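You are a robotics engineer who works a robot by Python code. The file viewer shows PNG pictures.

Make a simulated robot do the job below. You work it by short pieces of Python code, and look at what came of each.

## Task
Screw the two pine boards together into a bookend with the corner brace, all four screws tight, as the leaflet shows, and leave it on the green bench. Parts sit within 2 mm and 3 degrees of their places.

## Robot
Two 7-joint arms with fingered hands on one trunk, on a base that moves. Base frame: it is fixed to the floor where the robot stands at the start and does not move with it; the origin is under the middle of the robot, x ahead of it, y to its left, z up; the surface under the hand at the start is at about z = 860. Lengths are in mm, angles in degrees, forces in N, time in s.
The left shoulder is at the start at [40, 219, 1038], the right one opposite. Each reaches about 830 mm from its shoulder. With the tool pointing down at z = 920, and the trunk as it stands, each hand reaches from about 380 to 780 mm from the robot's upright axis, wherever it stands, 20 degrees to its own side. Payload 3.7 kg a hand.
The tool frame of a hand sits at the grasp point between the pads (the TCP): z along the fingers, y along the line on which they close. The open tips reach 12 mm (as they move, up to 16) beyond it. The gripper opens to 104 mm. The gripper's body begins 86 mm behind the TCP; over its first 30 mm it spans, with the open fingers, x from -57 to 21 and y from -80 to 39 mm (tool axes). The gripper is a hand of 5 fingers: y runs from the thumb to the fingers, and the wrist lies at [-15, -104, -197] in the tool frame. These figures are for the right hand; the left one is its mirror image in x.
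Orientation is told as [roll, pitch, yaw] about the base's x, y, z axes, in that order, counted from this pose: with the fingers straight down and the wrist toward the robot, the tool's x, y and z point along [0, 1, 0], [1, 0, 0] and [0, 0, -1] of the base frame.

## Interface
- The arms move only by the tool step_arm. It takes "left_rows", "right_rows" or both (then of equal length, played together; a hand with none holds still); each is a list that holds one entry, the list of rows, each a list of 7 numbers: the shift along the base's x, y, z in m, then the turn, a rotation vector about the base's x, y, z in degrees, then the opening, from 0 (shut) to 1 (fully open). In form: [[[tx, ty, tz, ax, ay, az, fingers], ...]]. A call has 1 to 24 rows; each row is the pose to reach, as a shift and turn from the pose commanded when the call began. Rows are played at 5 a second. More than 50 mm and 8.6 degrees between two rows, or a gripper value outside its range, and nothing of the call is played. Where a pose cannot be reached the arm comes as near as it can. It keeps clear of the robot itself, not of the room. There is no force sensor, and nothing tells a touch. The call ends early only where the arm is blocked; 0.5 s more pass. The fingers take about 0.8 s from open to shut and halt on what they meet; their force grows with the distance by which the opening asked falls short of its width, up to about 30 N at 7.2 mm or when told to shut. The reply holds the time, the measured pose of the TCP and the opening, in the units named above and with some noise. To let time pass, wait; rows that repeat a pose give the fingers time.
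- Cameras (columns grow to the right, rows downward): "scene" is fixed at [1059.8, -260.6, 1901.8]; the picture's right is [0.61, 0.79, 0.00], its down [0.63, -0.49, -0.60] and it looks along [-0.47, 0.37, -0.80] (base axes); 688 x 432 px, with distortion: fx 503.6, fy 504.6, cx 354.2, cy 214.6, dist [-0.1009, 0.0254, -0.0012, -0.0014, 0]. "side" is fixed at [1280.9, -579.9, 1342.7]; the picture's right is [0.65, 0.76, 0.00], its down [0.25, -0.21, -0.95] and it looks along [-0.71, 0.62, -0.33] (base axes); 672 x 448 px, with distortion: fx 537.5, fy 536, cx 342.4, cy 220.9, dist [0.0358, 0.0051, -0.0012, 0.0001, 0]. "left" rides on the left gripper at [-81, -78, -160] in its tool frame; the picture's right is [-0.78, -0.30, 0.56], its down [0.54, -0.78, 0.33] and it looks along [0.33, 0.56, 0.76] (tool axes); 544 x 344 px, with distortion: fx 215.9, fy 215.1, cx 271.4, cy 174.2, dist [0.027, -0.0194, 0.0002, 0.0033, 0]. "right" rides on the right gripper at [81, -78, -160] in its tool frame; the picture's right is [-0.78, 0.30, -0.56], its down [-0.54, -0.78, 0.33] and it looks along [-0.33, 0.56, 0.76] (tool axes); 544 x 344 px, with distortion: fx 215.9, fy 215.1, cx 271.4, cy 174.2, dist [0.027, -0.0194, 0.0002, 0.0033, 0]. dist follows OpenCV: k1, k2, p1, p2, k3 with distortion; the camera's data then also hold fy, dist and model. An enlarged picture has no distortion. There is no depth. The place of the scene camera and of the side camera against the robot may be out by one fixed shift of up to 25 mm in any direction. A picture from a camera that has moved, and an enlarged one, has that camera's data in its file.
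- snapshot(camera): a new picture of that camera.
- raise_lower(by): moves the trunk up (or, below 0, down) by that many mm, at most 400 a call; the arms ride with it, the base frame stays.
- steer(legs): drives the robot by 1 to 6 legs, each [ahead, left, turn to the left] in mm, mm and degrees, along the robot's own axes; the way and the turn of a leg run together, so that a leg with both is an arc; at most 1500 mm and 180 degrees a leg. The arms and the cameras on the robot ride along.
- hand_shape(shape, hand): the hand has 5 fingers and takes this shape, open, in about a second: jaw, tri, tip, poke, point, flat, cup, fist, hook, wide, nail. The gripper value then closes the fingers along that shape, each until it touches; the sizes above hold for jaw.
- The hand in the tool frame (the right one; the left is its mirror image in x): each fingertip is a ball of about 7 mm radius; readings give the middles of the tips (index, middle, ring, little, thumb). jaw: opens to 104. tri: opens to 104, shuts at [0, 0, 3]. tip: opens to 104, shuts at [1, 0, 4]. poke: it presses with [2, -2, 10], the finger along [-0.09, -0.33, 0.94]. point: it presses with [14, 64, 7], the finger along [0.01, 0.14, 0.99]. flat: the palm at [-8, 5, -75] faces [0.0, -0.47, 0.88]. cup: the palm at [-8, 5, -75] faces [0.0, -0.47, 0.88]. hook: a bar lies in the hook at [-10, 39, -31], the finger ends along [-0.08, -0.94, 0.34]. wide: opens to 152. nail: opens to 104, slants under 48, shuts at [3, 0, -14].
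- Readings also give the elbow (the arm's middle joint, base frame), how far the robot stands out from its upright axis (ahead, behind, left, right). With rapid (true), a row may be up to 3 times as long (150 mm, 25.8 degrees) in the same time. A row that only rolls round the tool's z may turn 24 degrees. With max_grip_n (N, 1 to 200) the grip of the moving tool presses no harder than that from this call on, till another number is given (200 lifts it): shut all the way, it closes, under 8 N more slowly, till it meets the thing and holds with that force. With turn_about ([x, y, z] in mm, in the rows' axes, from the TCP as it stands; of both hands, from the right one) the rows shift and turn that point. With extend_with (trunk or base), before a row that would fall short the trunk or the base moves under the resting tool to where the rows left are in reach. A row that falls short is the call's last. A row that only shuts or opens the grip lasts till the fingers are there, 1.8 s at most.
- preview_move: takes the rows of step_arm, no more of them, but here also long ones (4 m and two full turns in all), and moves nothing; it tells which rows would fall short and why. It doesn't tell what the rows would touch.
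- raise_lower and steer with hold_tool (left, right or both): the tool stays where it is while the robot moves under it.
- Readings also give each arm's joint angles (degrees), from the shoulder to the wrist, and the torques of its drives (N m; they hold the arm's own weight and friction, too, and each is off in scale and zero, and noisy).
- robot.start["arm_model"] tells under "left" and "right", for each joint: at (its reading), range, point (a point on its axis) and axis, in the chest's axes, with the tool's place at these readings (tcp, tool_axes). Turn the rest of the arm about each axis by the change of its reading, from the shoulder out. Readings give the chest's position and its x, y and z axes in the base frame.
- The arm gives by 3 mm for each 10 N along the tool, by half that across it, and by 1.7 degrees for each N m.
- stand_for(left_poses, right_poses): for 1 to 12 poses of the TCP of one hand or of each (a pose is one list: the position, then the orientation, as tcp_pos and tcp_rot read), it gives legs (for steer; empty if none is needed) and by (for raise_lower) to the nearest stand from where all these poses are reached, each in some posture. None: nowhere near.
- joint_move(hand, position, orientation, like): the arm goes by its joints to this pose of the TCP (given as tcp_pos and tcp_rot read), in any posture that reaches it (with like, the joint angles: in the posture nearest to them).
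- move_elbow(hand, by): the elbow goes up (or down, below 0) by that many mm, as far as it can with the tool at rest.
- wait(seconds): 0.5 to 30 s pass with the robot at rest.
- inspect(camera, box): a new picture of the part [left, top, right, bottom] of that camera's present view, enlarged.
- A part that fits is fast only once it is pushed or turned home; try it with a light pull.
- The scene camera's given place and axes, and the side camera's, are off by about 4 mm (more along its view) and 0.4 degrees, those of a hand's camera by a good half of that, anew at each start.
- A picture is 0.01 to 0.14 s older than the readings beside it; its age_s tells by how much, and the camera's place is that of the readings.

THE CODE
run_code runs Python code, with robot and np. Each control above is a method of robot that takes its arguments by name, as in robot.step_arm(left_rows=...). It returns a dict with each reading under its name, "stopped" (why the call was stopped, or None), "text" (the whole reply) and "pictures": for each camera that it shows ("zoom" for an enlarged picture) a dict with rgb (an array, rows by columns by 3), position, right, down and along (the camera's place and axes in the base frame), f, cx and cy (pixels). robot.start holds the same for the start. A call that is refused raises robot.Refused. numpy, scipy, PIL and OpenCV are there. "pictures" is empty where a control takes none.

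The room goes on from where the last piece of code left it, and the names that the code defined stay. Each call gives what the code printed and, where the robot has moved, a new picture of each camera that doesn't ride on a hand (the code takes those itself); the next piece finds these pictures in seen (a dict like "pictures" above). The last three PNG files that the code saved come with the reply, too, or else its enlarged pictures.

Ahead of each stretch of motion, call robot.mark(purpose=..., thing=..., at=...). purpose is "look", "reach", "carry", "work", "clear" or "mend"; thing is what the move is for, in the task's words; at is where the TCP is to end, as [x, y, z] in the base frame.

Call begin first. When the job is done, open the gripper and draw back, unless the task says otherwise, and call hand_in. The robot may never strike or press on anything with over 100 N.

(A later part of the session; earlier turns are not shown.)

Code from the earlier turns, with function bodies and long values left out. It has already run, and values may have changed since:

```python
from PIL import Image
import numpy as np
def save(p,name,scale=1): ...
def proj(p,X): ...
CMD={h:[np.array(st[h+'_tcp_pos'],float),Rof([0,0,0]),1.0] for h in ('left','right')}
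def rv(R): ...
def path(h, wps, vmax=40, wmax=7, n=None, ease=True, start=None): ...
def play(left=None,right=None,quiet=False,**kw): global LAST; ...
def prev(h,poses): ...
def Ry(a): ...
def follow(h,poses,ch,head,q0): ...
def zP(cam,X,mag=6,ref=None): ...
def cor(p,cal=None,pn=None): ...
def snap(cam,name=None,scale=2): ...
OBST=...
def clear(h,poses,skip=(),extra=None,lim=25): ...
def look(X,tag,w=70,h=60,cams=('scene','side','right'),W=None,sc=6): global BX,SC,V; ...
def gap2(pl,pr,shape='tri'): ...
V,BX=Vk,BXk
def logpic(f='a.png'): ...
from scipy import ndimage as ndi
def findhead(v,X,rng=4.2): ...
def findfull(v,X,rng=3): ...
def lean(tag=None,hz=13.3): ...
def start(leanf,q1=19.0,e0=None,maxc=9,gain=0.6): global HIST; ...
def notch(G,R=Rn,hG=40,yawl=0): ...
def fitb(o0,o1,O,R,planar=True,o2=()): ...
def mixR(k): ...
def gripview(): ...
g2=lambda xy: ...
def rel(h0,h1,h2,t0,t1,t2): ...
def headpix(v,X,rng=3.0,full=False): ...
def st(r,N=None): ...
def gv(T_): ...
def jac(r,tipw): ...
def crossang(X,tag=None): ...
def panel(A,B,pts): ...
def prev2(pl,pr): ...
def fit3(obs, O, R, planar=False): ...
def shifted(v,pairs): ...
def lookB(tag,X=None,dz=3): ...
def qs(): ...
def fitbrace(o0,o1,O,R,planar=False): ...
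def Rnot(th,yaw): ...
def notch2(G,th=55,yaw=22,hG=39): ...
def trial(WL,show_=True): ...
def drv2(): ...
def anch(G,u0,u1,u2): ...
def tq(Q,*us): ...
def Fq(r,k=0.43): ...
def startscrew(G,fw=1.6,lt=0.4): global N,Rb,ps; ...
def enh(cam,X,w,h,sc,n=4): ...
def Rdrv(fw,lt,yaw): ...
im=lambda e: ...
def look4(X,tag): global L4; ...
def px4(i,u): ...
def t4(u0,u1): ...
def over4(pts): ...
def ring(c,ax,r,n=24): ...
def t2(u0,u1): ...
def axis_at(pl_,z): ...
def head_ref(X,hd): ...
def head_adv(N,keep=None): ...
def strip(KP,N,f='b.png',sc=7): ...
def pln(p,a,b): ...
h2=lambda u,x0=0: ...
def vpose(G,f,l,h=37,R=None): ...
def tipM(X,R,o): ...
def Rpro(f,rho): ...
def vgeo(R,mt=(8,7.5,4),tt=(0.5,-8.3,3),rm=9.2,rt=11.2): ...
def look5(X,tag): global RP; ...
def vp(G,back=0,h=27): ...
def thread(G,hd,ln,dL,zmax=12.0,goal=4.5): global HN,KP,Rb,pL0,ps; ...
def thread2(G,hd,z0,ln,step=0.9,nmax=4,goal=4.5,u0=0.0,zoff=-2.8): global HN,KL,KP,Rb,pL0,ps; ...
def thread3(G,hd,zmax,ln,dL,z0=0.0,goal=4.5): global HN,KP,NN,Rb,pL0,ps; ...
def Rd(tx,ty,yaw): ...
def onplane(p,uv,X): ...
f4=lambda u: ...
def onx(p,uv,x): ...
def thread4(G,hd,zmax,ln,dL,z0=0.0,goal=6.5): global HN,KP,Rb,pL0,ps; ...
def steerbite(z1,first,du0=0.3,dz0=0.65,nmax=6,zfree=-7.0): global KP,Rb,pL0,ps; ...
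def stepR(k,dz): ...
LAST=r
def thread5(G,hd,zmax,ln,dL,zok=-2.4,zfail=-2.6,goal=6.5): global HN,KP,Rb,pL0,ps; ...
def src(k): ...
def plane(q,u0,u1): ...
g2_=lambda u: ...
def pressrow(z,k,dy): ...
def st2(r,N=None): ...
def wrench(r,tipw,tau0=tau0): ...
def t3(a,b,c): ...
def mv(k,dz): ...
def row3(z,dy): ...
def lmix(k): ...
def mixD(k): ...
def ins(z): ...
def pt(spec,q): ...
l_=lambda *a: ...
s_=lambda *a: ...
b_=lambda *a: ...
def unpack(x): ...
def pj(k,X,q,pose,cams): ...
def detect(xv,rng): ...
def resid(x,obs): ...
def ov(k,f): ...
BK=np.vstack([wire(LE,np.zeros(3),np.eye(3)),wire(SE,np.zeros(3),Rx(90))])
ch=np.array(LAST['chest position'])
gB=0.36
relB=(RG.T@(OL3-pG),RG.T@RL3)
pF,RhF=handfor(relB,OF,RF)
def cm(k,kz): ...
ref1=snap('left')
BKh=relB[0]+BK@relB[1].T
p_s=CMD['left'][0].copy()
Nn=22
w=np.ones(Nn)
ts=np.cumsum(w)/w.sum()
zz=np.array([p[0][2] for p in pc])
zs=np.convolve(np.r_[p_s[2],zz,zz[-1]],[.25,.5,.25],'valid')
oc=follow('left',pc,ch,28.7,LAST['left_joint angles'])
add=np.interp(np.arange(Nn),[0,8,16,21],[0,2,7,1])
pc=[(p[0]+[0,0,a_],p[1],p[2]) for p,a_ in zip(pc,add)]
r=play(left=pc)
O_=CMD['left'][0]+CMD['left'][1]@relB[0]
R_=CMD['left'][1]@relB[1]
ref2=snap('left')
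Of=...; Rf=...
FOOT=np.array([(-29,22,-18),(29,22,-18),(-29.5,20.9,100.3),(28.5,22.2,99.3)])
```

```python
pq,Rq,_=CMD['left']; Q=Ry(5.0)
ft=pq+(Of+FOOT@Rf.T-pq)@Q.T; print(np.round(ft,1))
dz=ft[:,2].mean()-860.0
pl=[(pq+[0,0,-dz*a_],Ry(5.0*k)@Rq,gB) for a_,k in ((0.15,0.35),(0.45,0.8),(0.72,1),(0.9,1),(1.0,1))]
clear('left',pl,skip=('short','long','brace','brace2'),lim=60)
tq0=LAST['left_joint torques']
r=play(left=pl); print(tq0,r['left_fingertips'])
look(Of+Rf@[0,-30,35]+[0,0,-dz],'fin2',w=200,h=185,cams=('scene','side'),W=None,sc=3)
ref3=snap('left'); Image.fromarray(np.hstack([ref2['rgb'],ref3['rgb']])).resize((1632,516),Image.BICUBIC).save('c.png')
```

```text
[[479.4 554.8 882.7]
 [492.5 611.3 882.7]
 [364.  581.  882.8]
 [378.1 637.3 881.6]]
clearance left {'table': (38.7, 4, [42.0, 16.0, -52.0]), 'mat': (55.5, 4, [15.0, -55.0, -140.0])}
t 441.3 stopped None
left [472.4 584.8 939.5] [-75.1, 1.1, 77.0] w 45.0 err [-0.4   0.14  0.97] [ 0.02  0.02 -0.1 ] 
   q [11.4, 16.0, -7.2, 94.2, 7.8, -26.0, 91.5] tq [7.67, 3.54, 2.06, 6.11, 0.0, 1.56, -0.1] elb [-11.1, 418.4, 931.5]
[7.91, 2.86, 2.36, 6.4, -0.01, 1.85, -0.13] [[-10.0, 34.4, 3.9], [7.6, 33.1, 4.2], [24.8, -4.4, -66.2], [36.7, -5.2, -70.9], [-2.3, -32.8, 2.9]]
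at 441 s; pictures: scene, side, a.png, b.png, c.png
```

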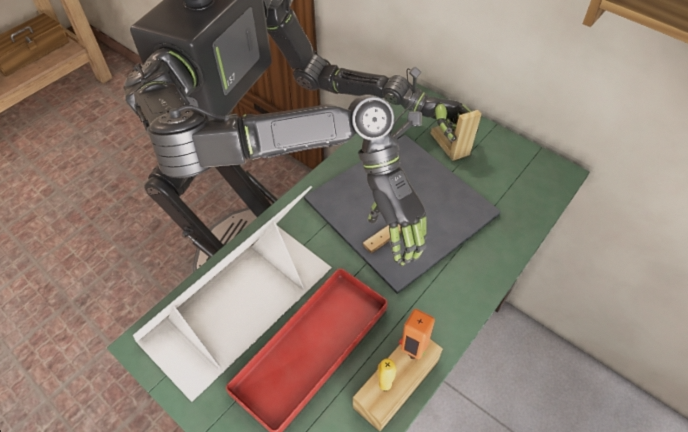

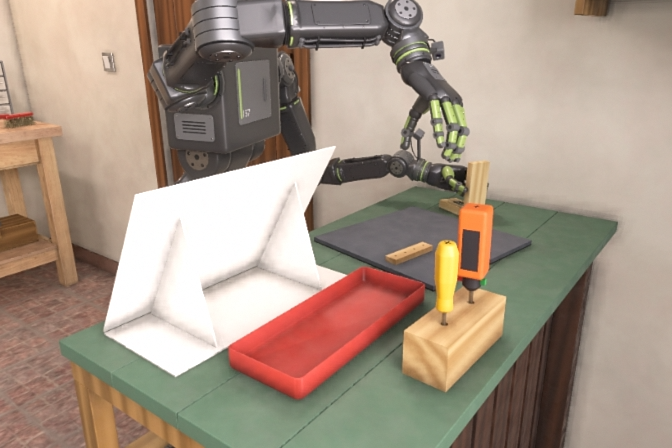

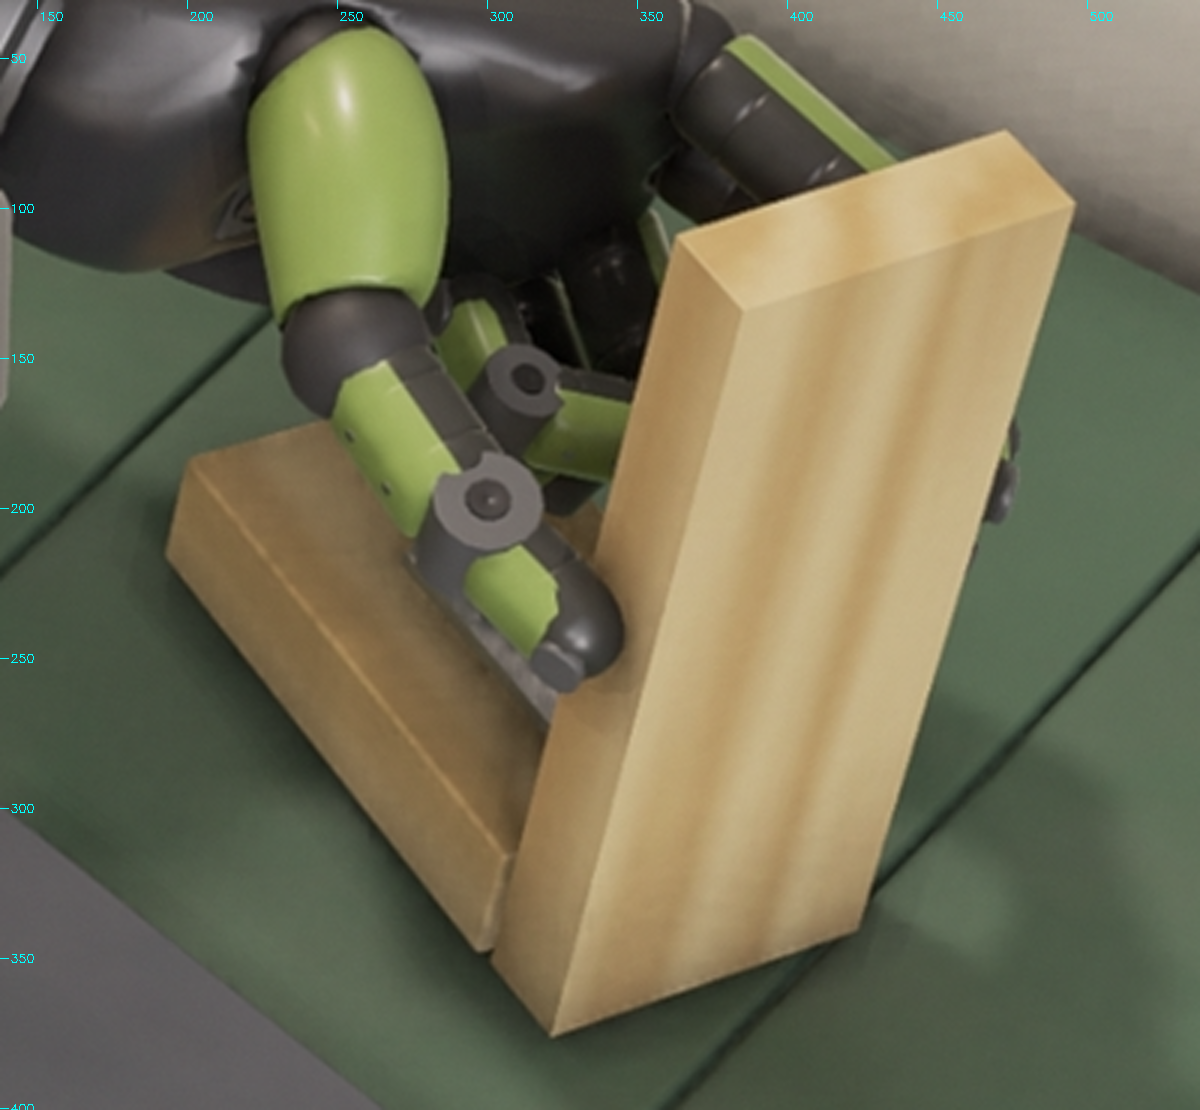

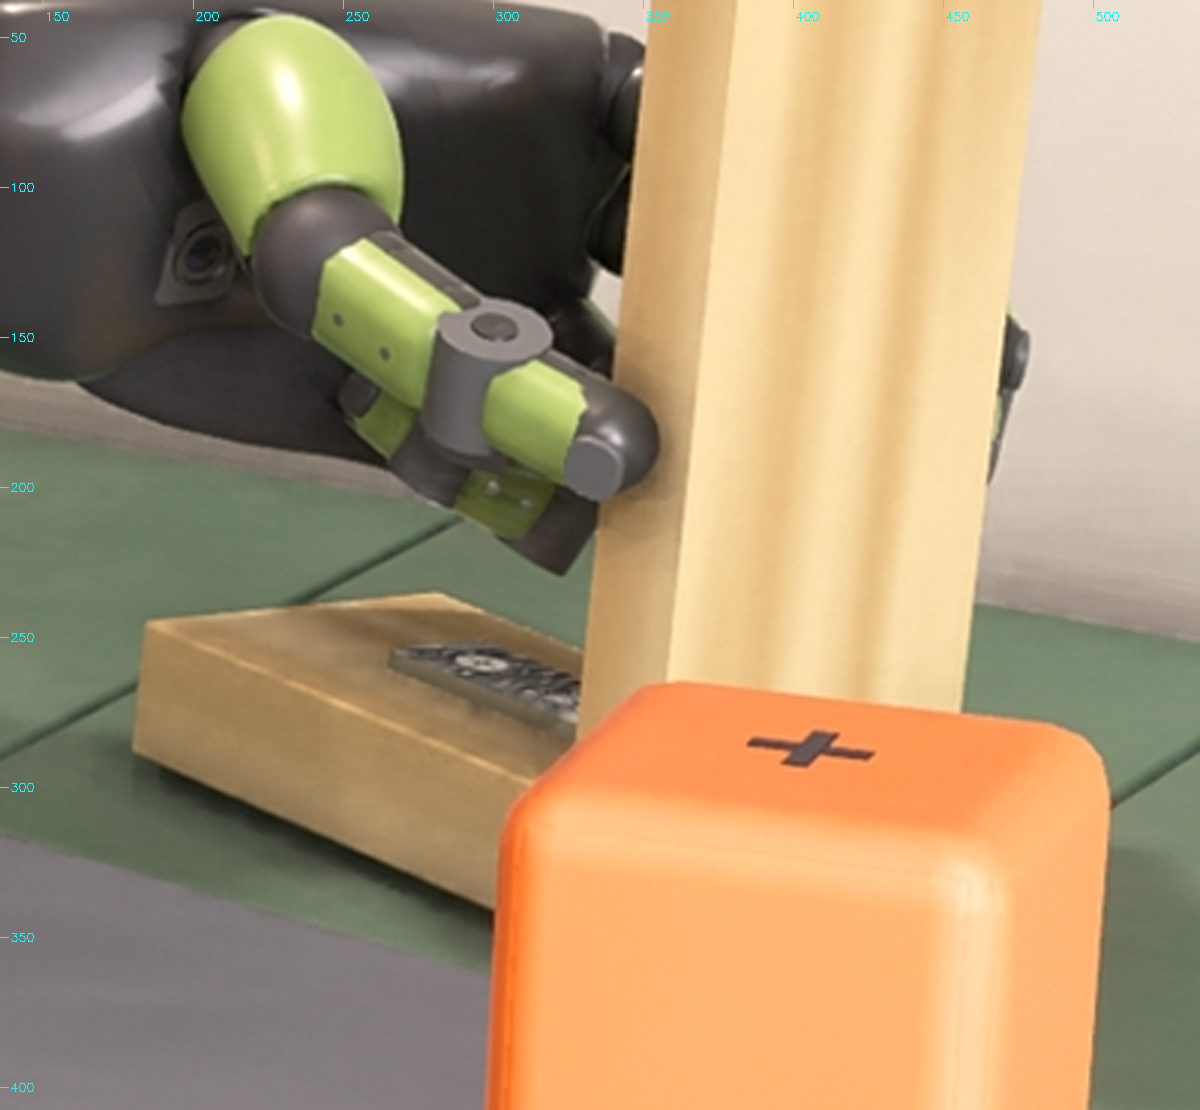

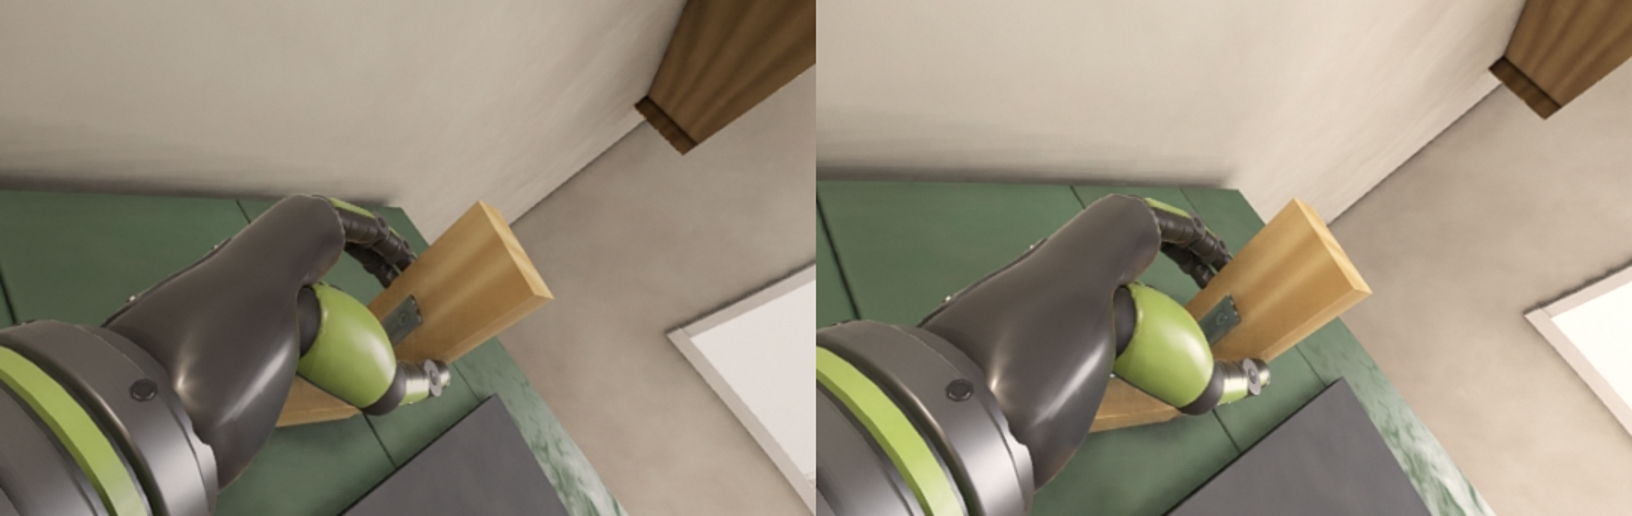

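```python
Of2,Rf2=fitb([((-29,-128,0),(677,236)),((29,-128,0),(1006,130)),((29,-128,-18),(1075,204)),((-29,-128,-18),(744,310)),((29,22,-18),(858,930)),((-29,22,-18),(553,1036)),((-29,22,0),(491,960)),((-29,-0.9,100.3),(190,458)),((-29.5,20.9,100.3),(165,555)),((-31.2,20.9,1),(483,952))],
 [((-29,-0.9,100.3),(146,622)),((-29.5,20.9,100.3),(132,748)),((29,0.4,99.3),(440,592))],Of+[-3,0,-22],Q@Rf,planar=False)
print(np.round(Of2+FOOT@Rf2.T,1))
```

```text
res [-0.2 -0.4  0.3  0.   0.4  0.2  0.   0.3  0.3 -0.5 -0.2 -0.5  0.2 -0.1 -0.1 -0.2  0.6  0.7 -1.7  0.9 -0.1 -0.4 -0.1  2.2 -0.1 -0.5]
[467.49 585.01 883.56] [-90.01   1.79  77.48]
[[478.6 552.1 862.5]
 [491.2 608.7 860.7]
 [363.  577.3 863.6]
 [376.6 633.7 860.5]]
at 441 s; pictures: none, as the robot has not moved
```

```python
pq,Rq,_=CMD['left']; bk=-Rq[:,2].copy(); bk[2]=0; bk/=np.linalg.norm(bk)
pl=[(pq,Rq,0.52),(pq,Rq,0.64),(pq+[0,0,1],Rq,0.78)]
pl+=path('left',[(pq+bk*25+[0,0,14],Rq,0.82),(pq+bk*65+[0,-8,60],Rq,0.82),(pq+bk*95+[0,-25,115],Rq,0.82)],start=pl[-1],vmax=28)
OBST['long']=(Of2,Rf2,np.array([-29,-128,-18]),np.array([29,22,0])); OBST['short']=(Of2,Rf2,np.array([-31,-3.5,0]),np.array([29,22,100.3]))
clear('left',pl[2:],skip=('brace','brace2'),lim=80); clear('left',pl[-1:],skip=('brace','brace2'),lim=120)
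oc=follow('left',pl,ch,28.7,LAST['left_joint angles']); print(np.round(oc[-1][2]),np.round(oc[-1][3])); r=prev('left',pl)
if 'every row is in reach' in r['text']:
    robot.mark(purpose='clear',thing='bookend, standing on the green bench',at=[float(v) for v in pl[-1][0]])
    r=play(left=pl)
    look(Of2+Rf2@[0,-30,35],'fin3',w=200,h=185,cams=('scene','side'),W=None,sc=3)
    p=zP('left',Of2+Rf2@[0,-25,25],2.2); save(p,'c.png',2)
```

```text
clearance left {'mat': (56.3, 0, [15.0, -55.0, -140.0]), 'table': (39.7, 0, [42.0, 16.0, -52.0]), 'short': (14.4, 0, [42.0, 16.0, -52.0]), 'long': (10.0, 0, [-8.0, 47.56, 4.0])}
clearance left {'long': (80.9, 0, [9.0, 49.64, 4.0])}
[-82. 457. 952.] [ 168.  524. 1092.]
every row is in reach
left fingertips at the last pose, as now bent (base frame): [[393.0, 613.0, 1061.0], [388.0, 613.0, 1044.0], [310.0, 593.0, 1047.0], [302.0, 594.0, 1036.0], [375.0, 549.0, 1056.0]]
t 444.8 stopped None
left [ 379.1  580.5 1055.8] [-75.0, 1.2, 77.0] w 82.9 err [-1.21 -0.86  2.27] [-0.05  0.14 -0.1 ] 
   q [3.7, 28.6, 1.3, 123.2, 16.9, -47.1, 96.9] tq [5.06, 5.25, 2.2, 4.77, -0.22, 1.21, -0.14] elb [-81.7, 460.2, 950.8]
at 445 s; pictures: scene, side, a.png, b.png, c.png
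```

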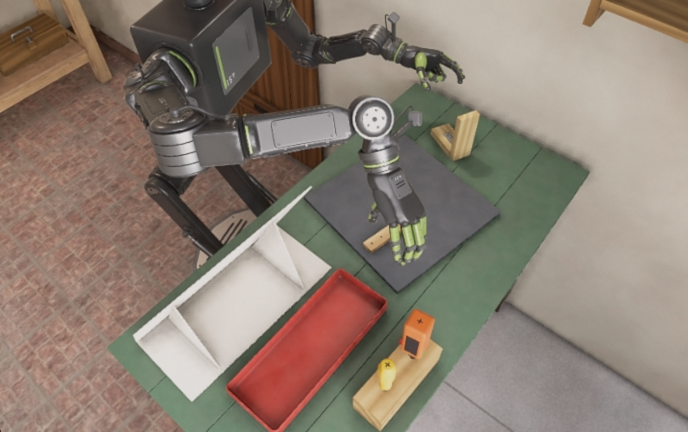

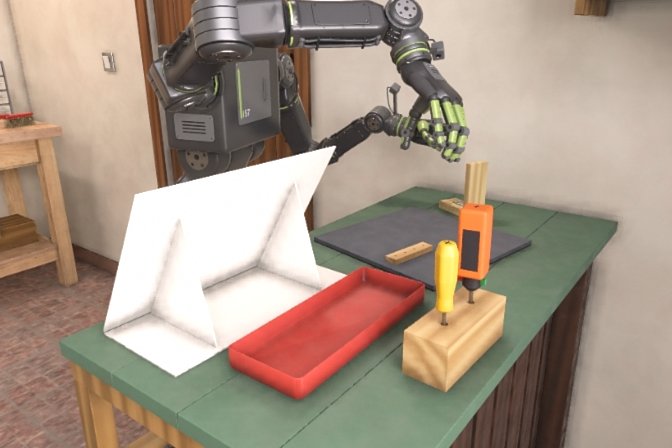

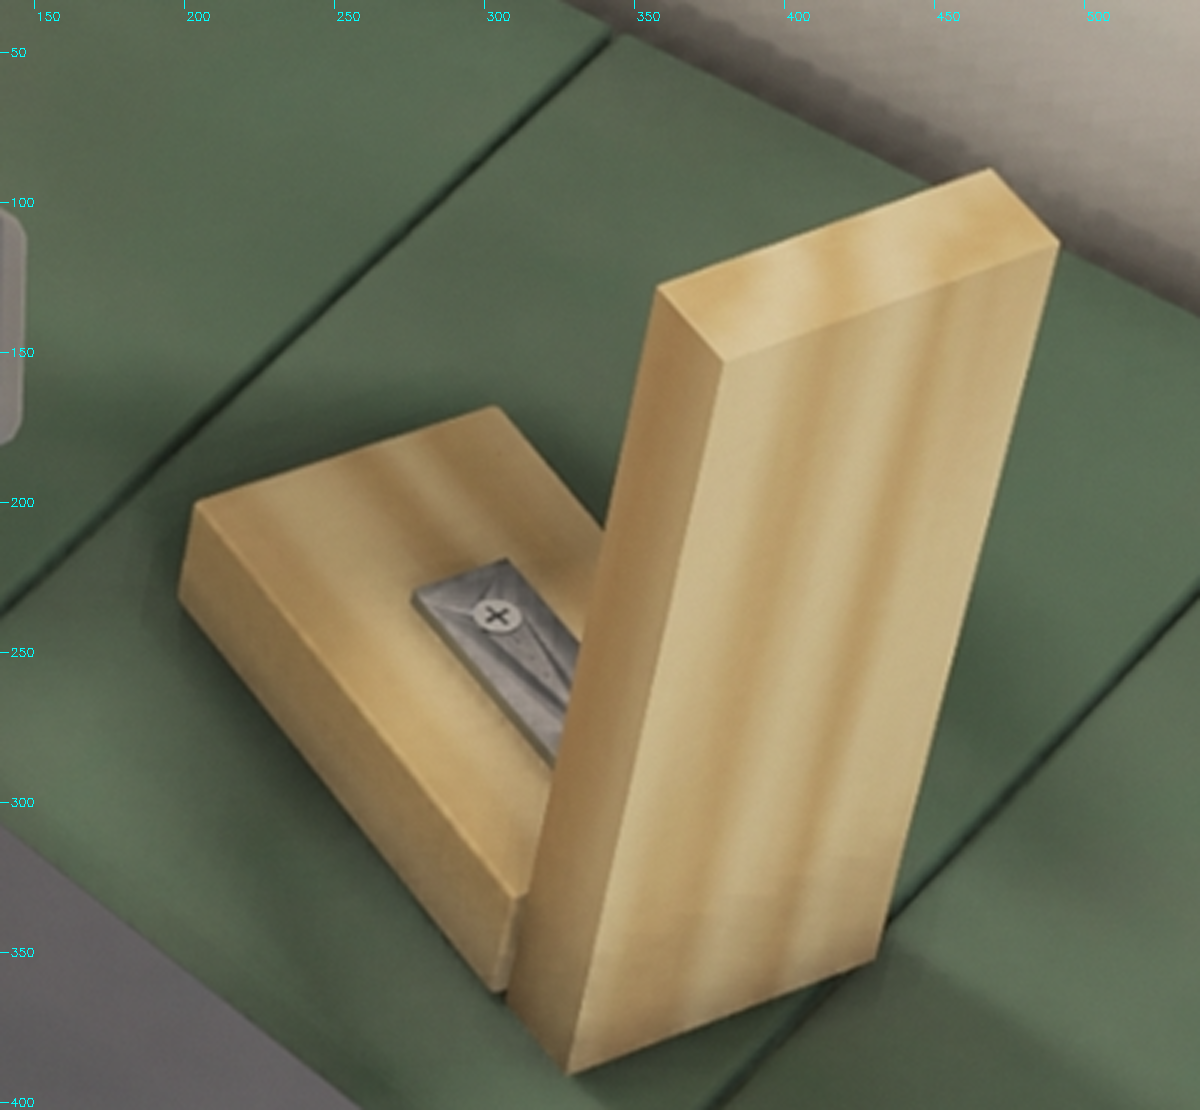

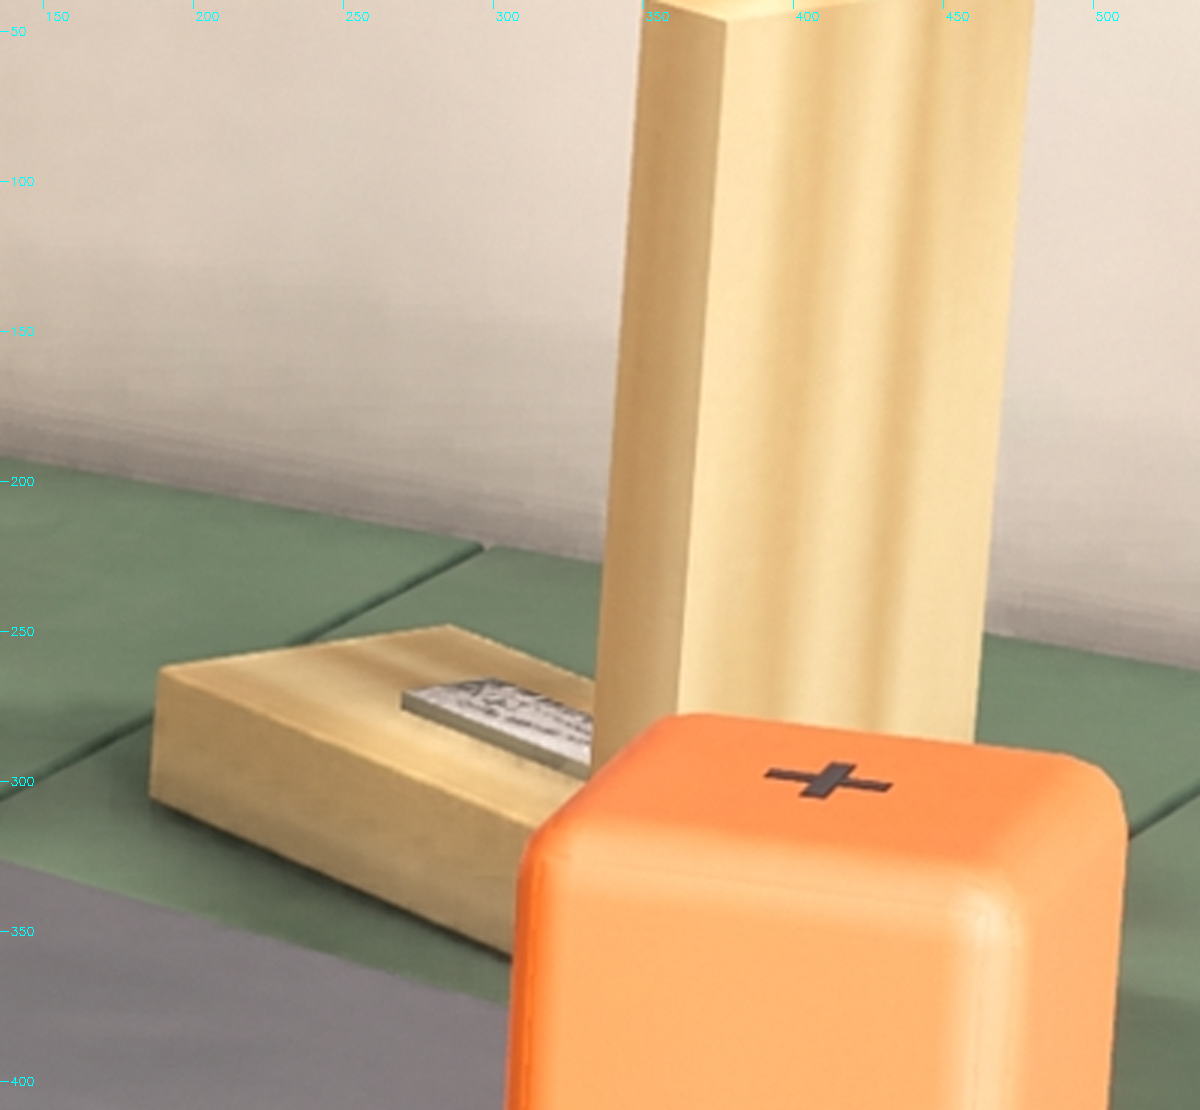

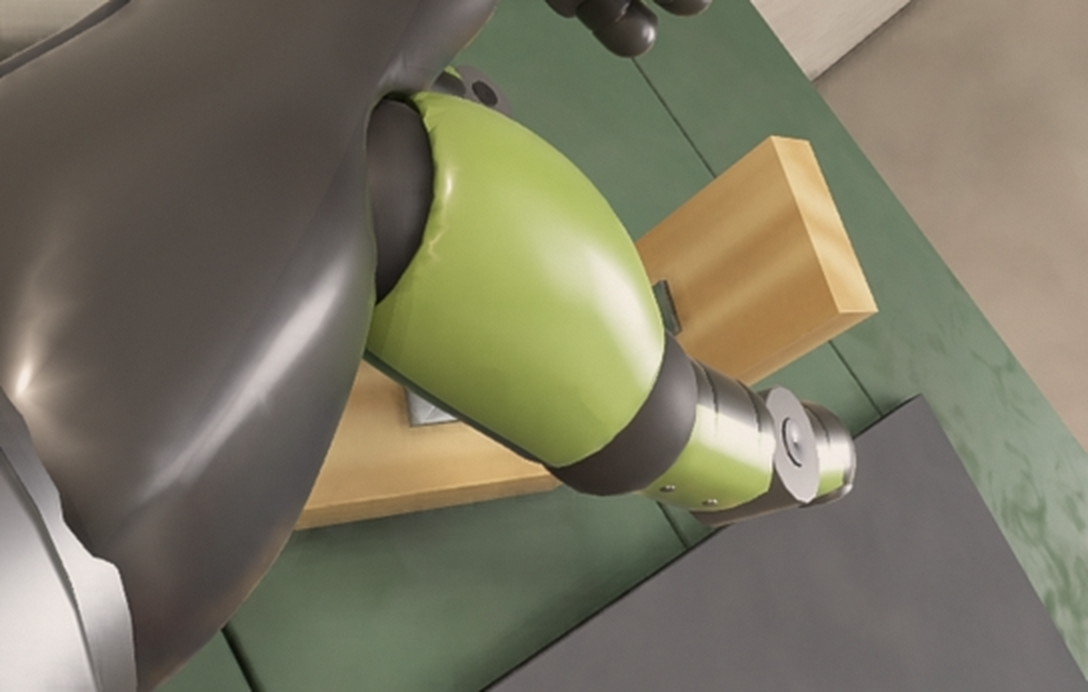

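```python
s1=snap('scene')['rgb']; d1=snap('side')['rgb']; s0=robot.start['pictures']['scene']['rgb']; d0=robot.start['pictures']['side']['rgb']
def pair(a,b,box,sc):
    f=lambda im:np.array(Image.fromarray(im).crop(box).resize(((box[2]-box[0])*sc,(box[3]-box[1])*sc),Image.BICUBIC))
    return np.hstack([f(a),f(b)])
Image.fromarray(pair(s0,s1,(110,80,520,432),2)).save('a.png')
Image.fromarray(pair(d0,d1,(390,190,530,400),5)).save('b.png')
df=np.abs(ndi.gaussian_filter(s1.astype(float),(0.8,0.8,0))-ndi.gaussian_filter(s0.astype(float),(0.8,0.8,0))).max(2)
Image.fromarray(np.clip(df*4,0,255).astype(np.uint8)).resize((1376,864)).save('c.png')
```

```text
at 445 s; pictures: a.png, b.png, c.png
```

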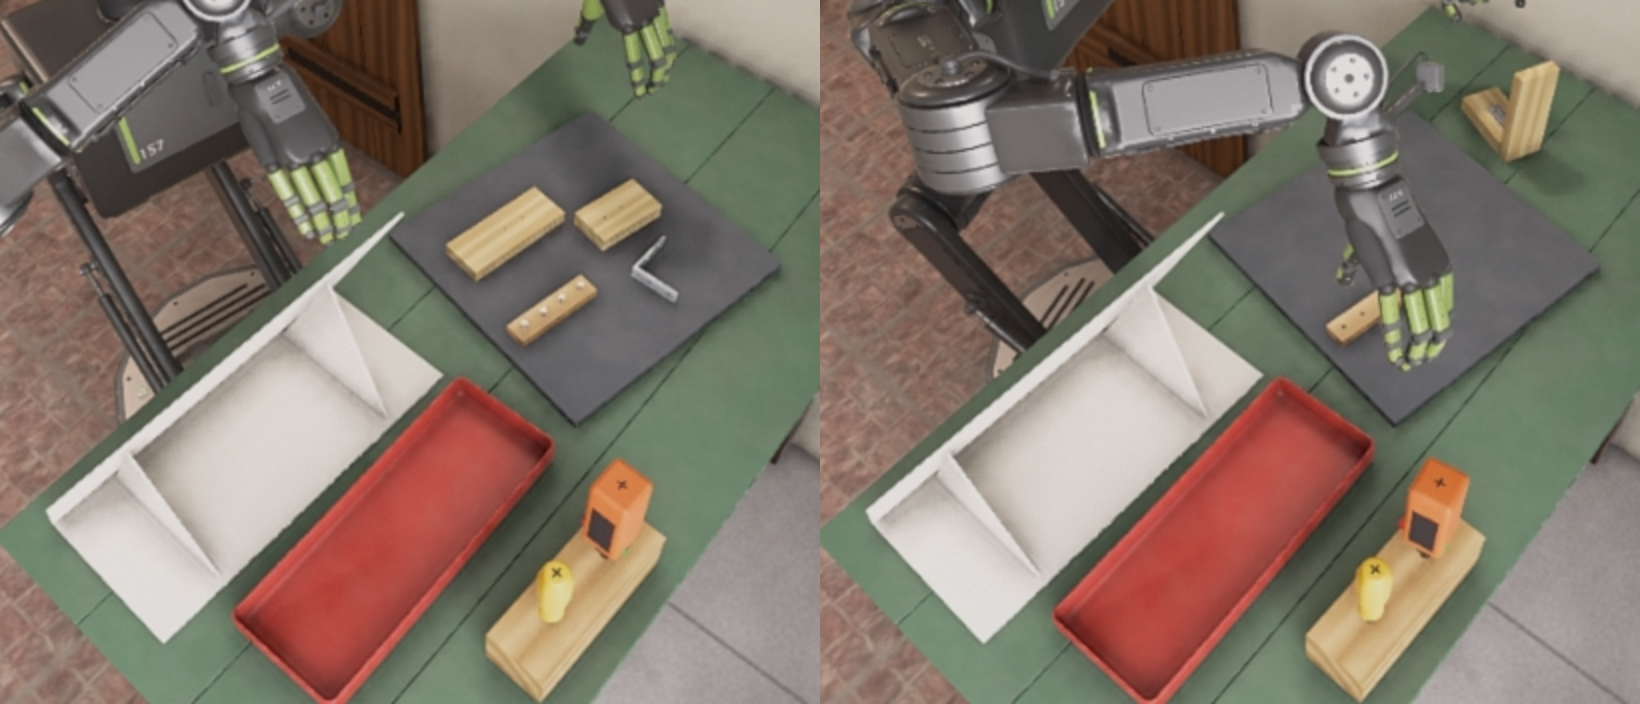

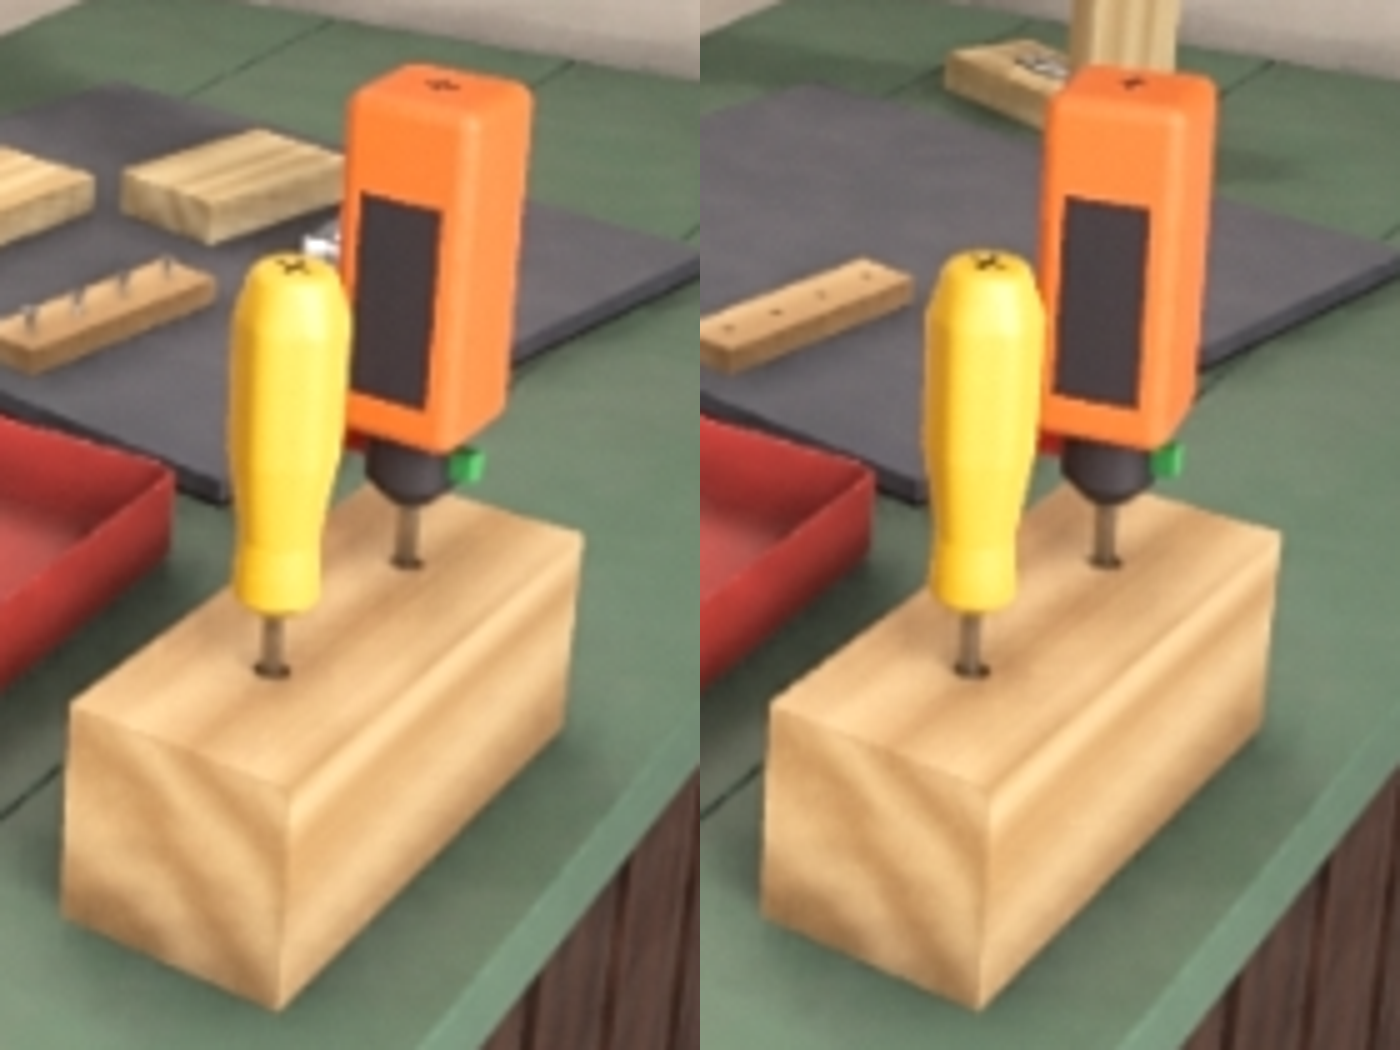

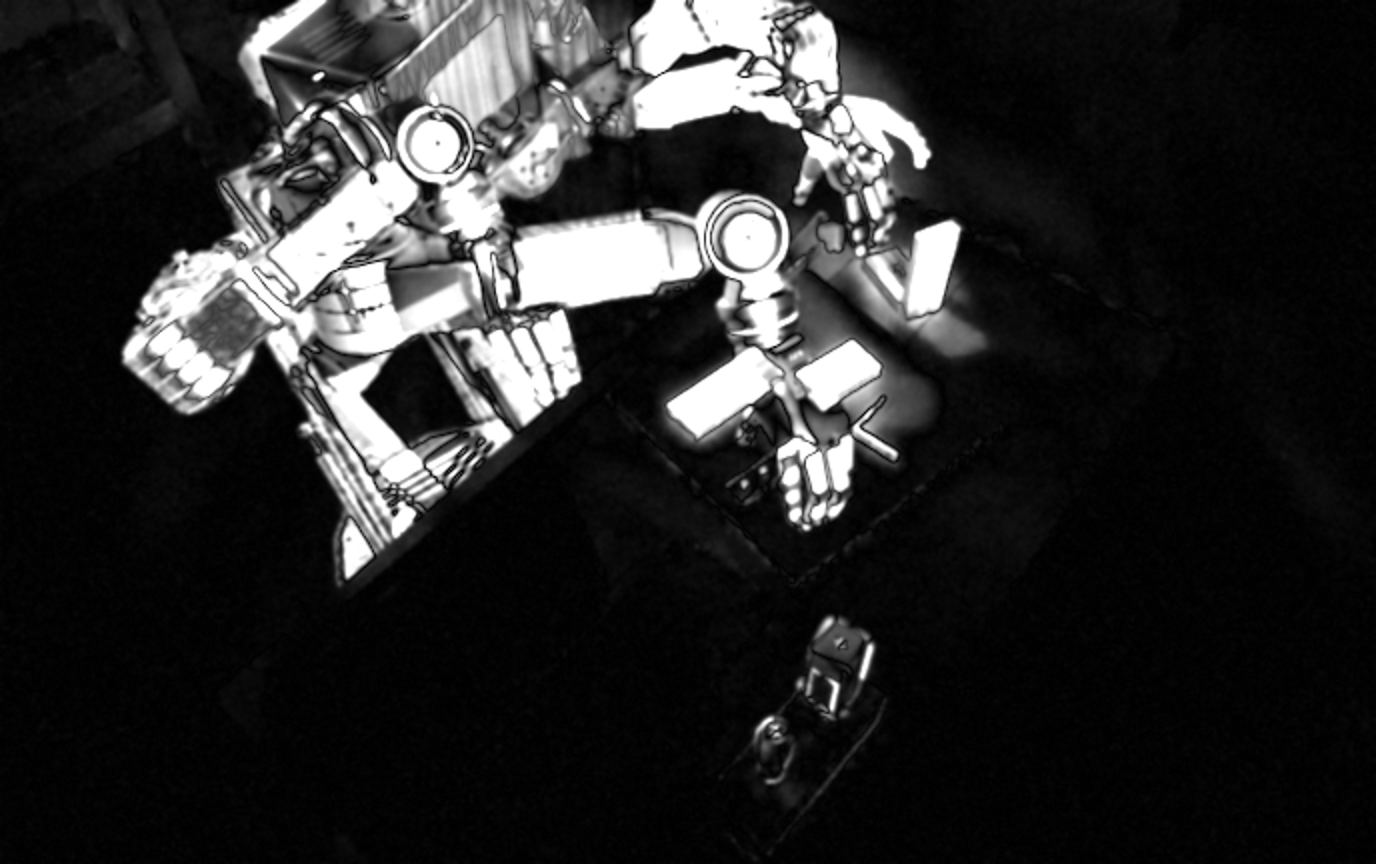

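Request:
hand_in()

```text
Handed in.
```

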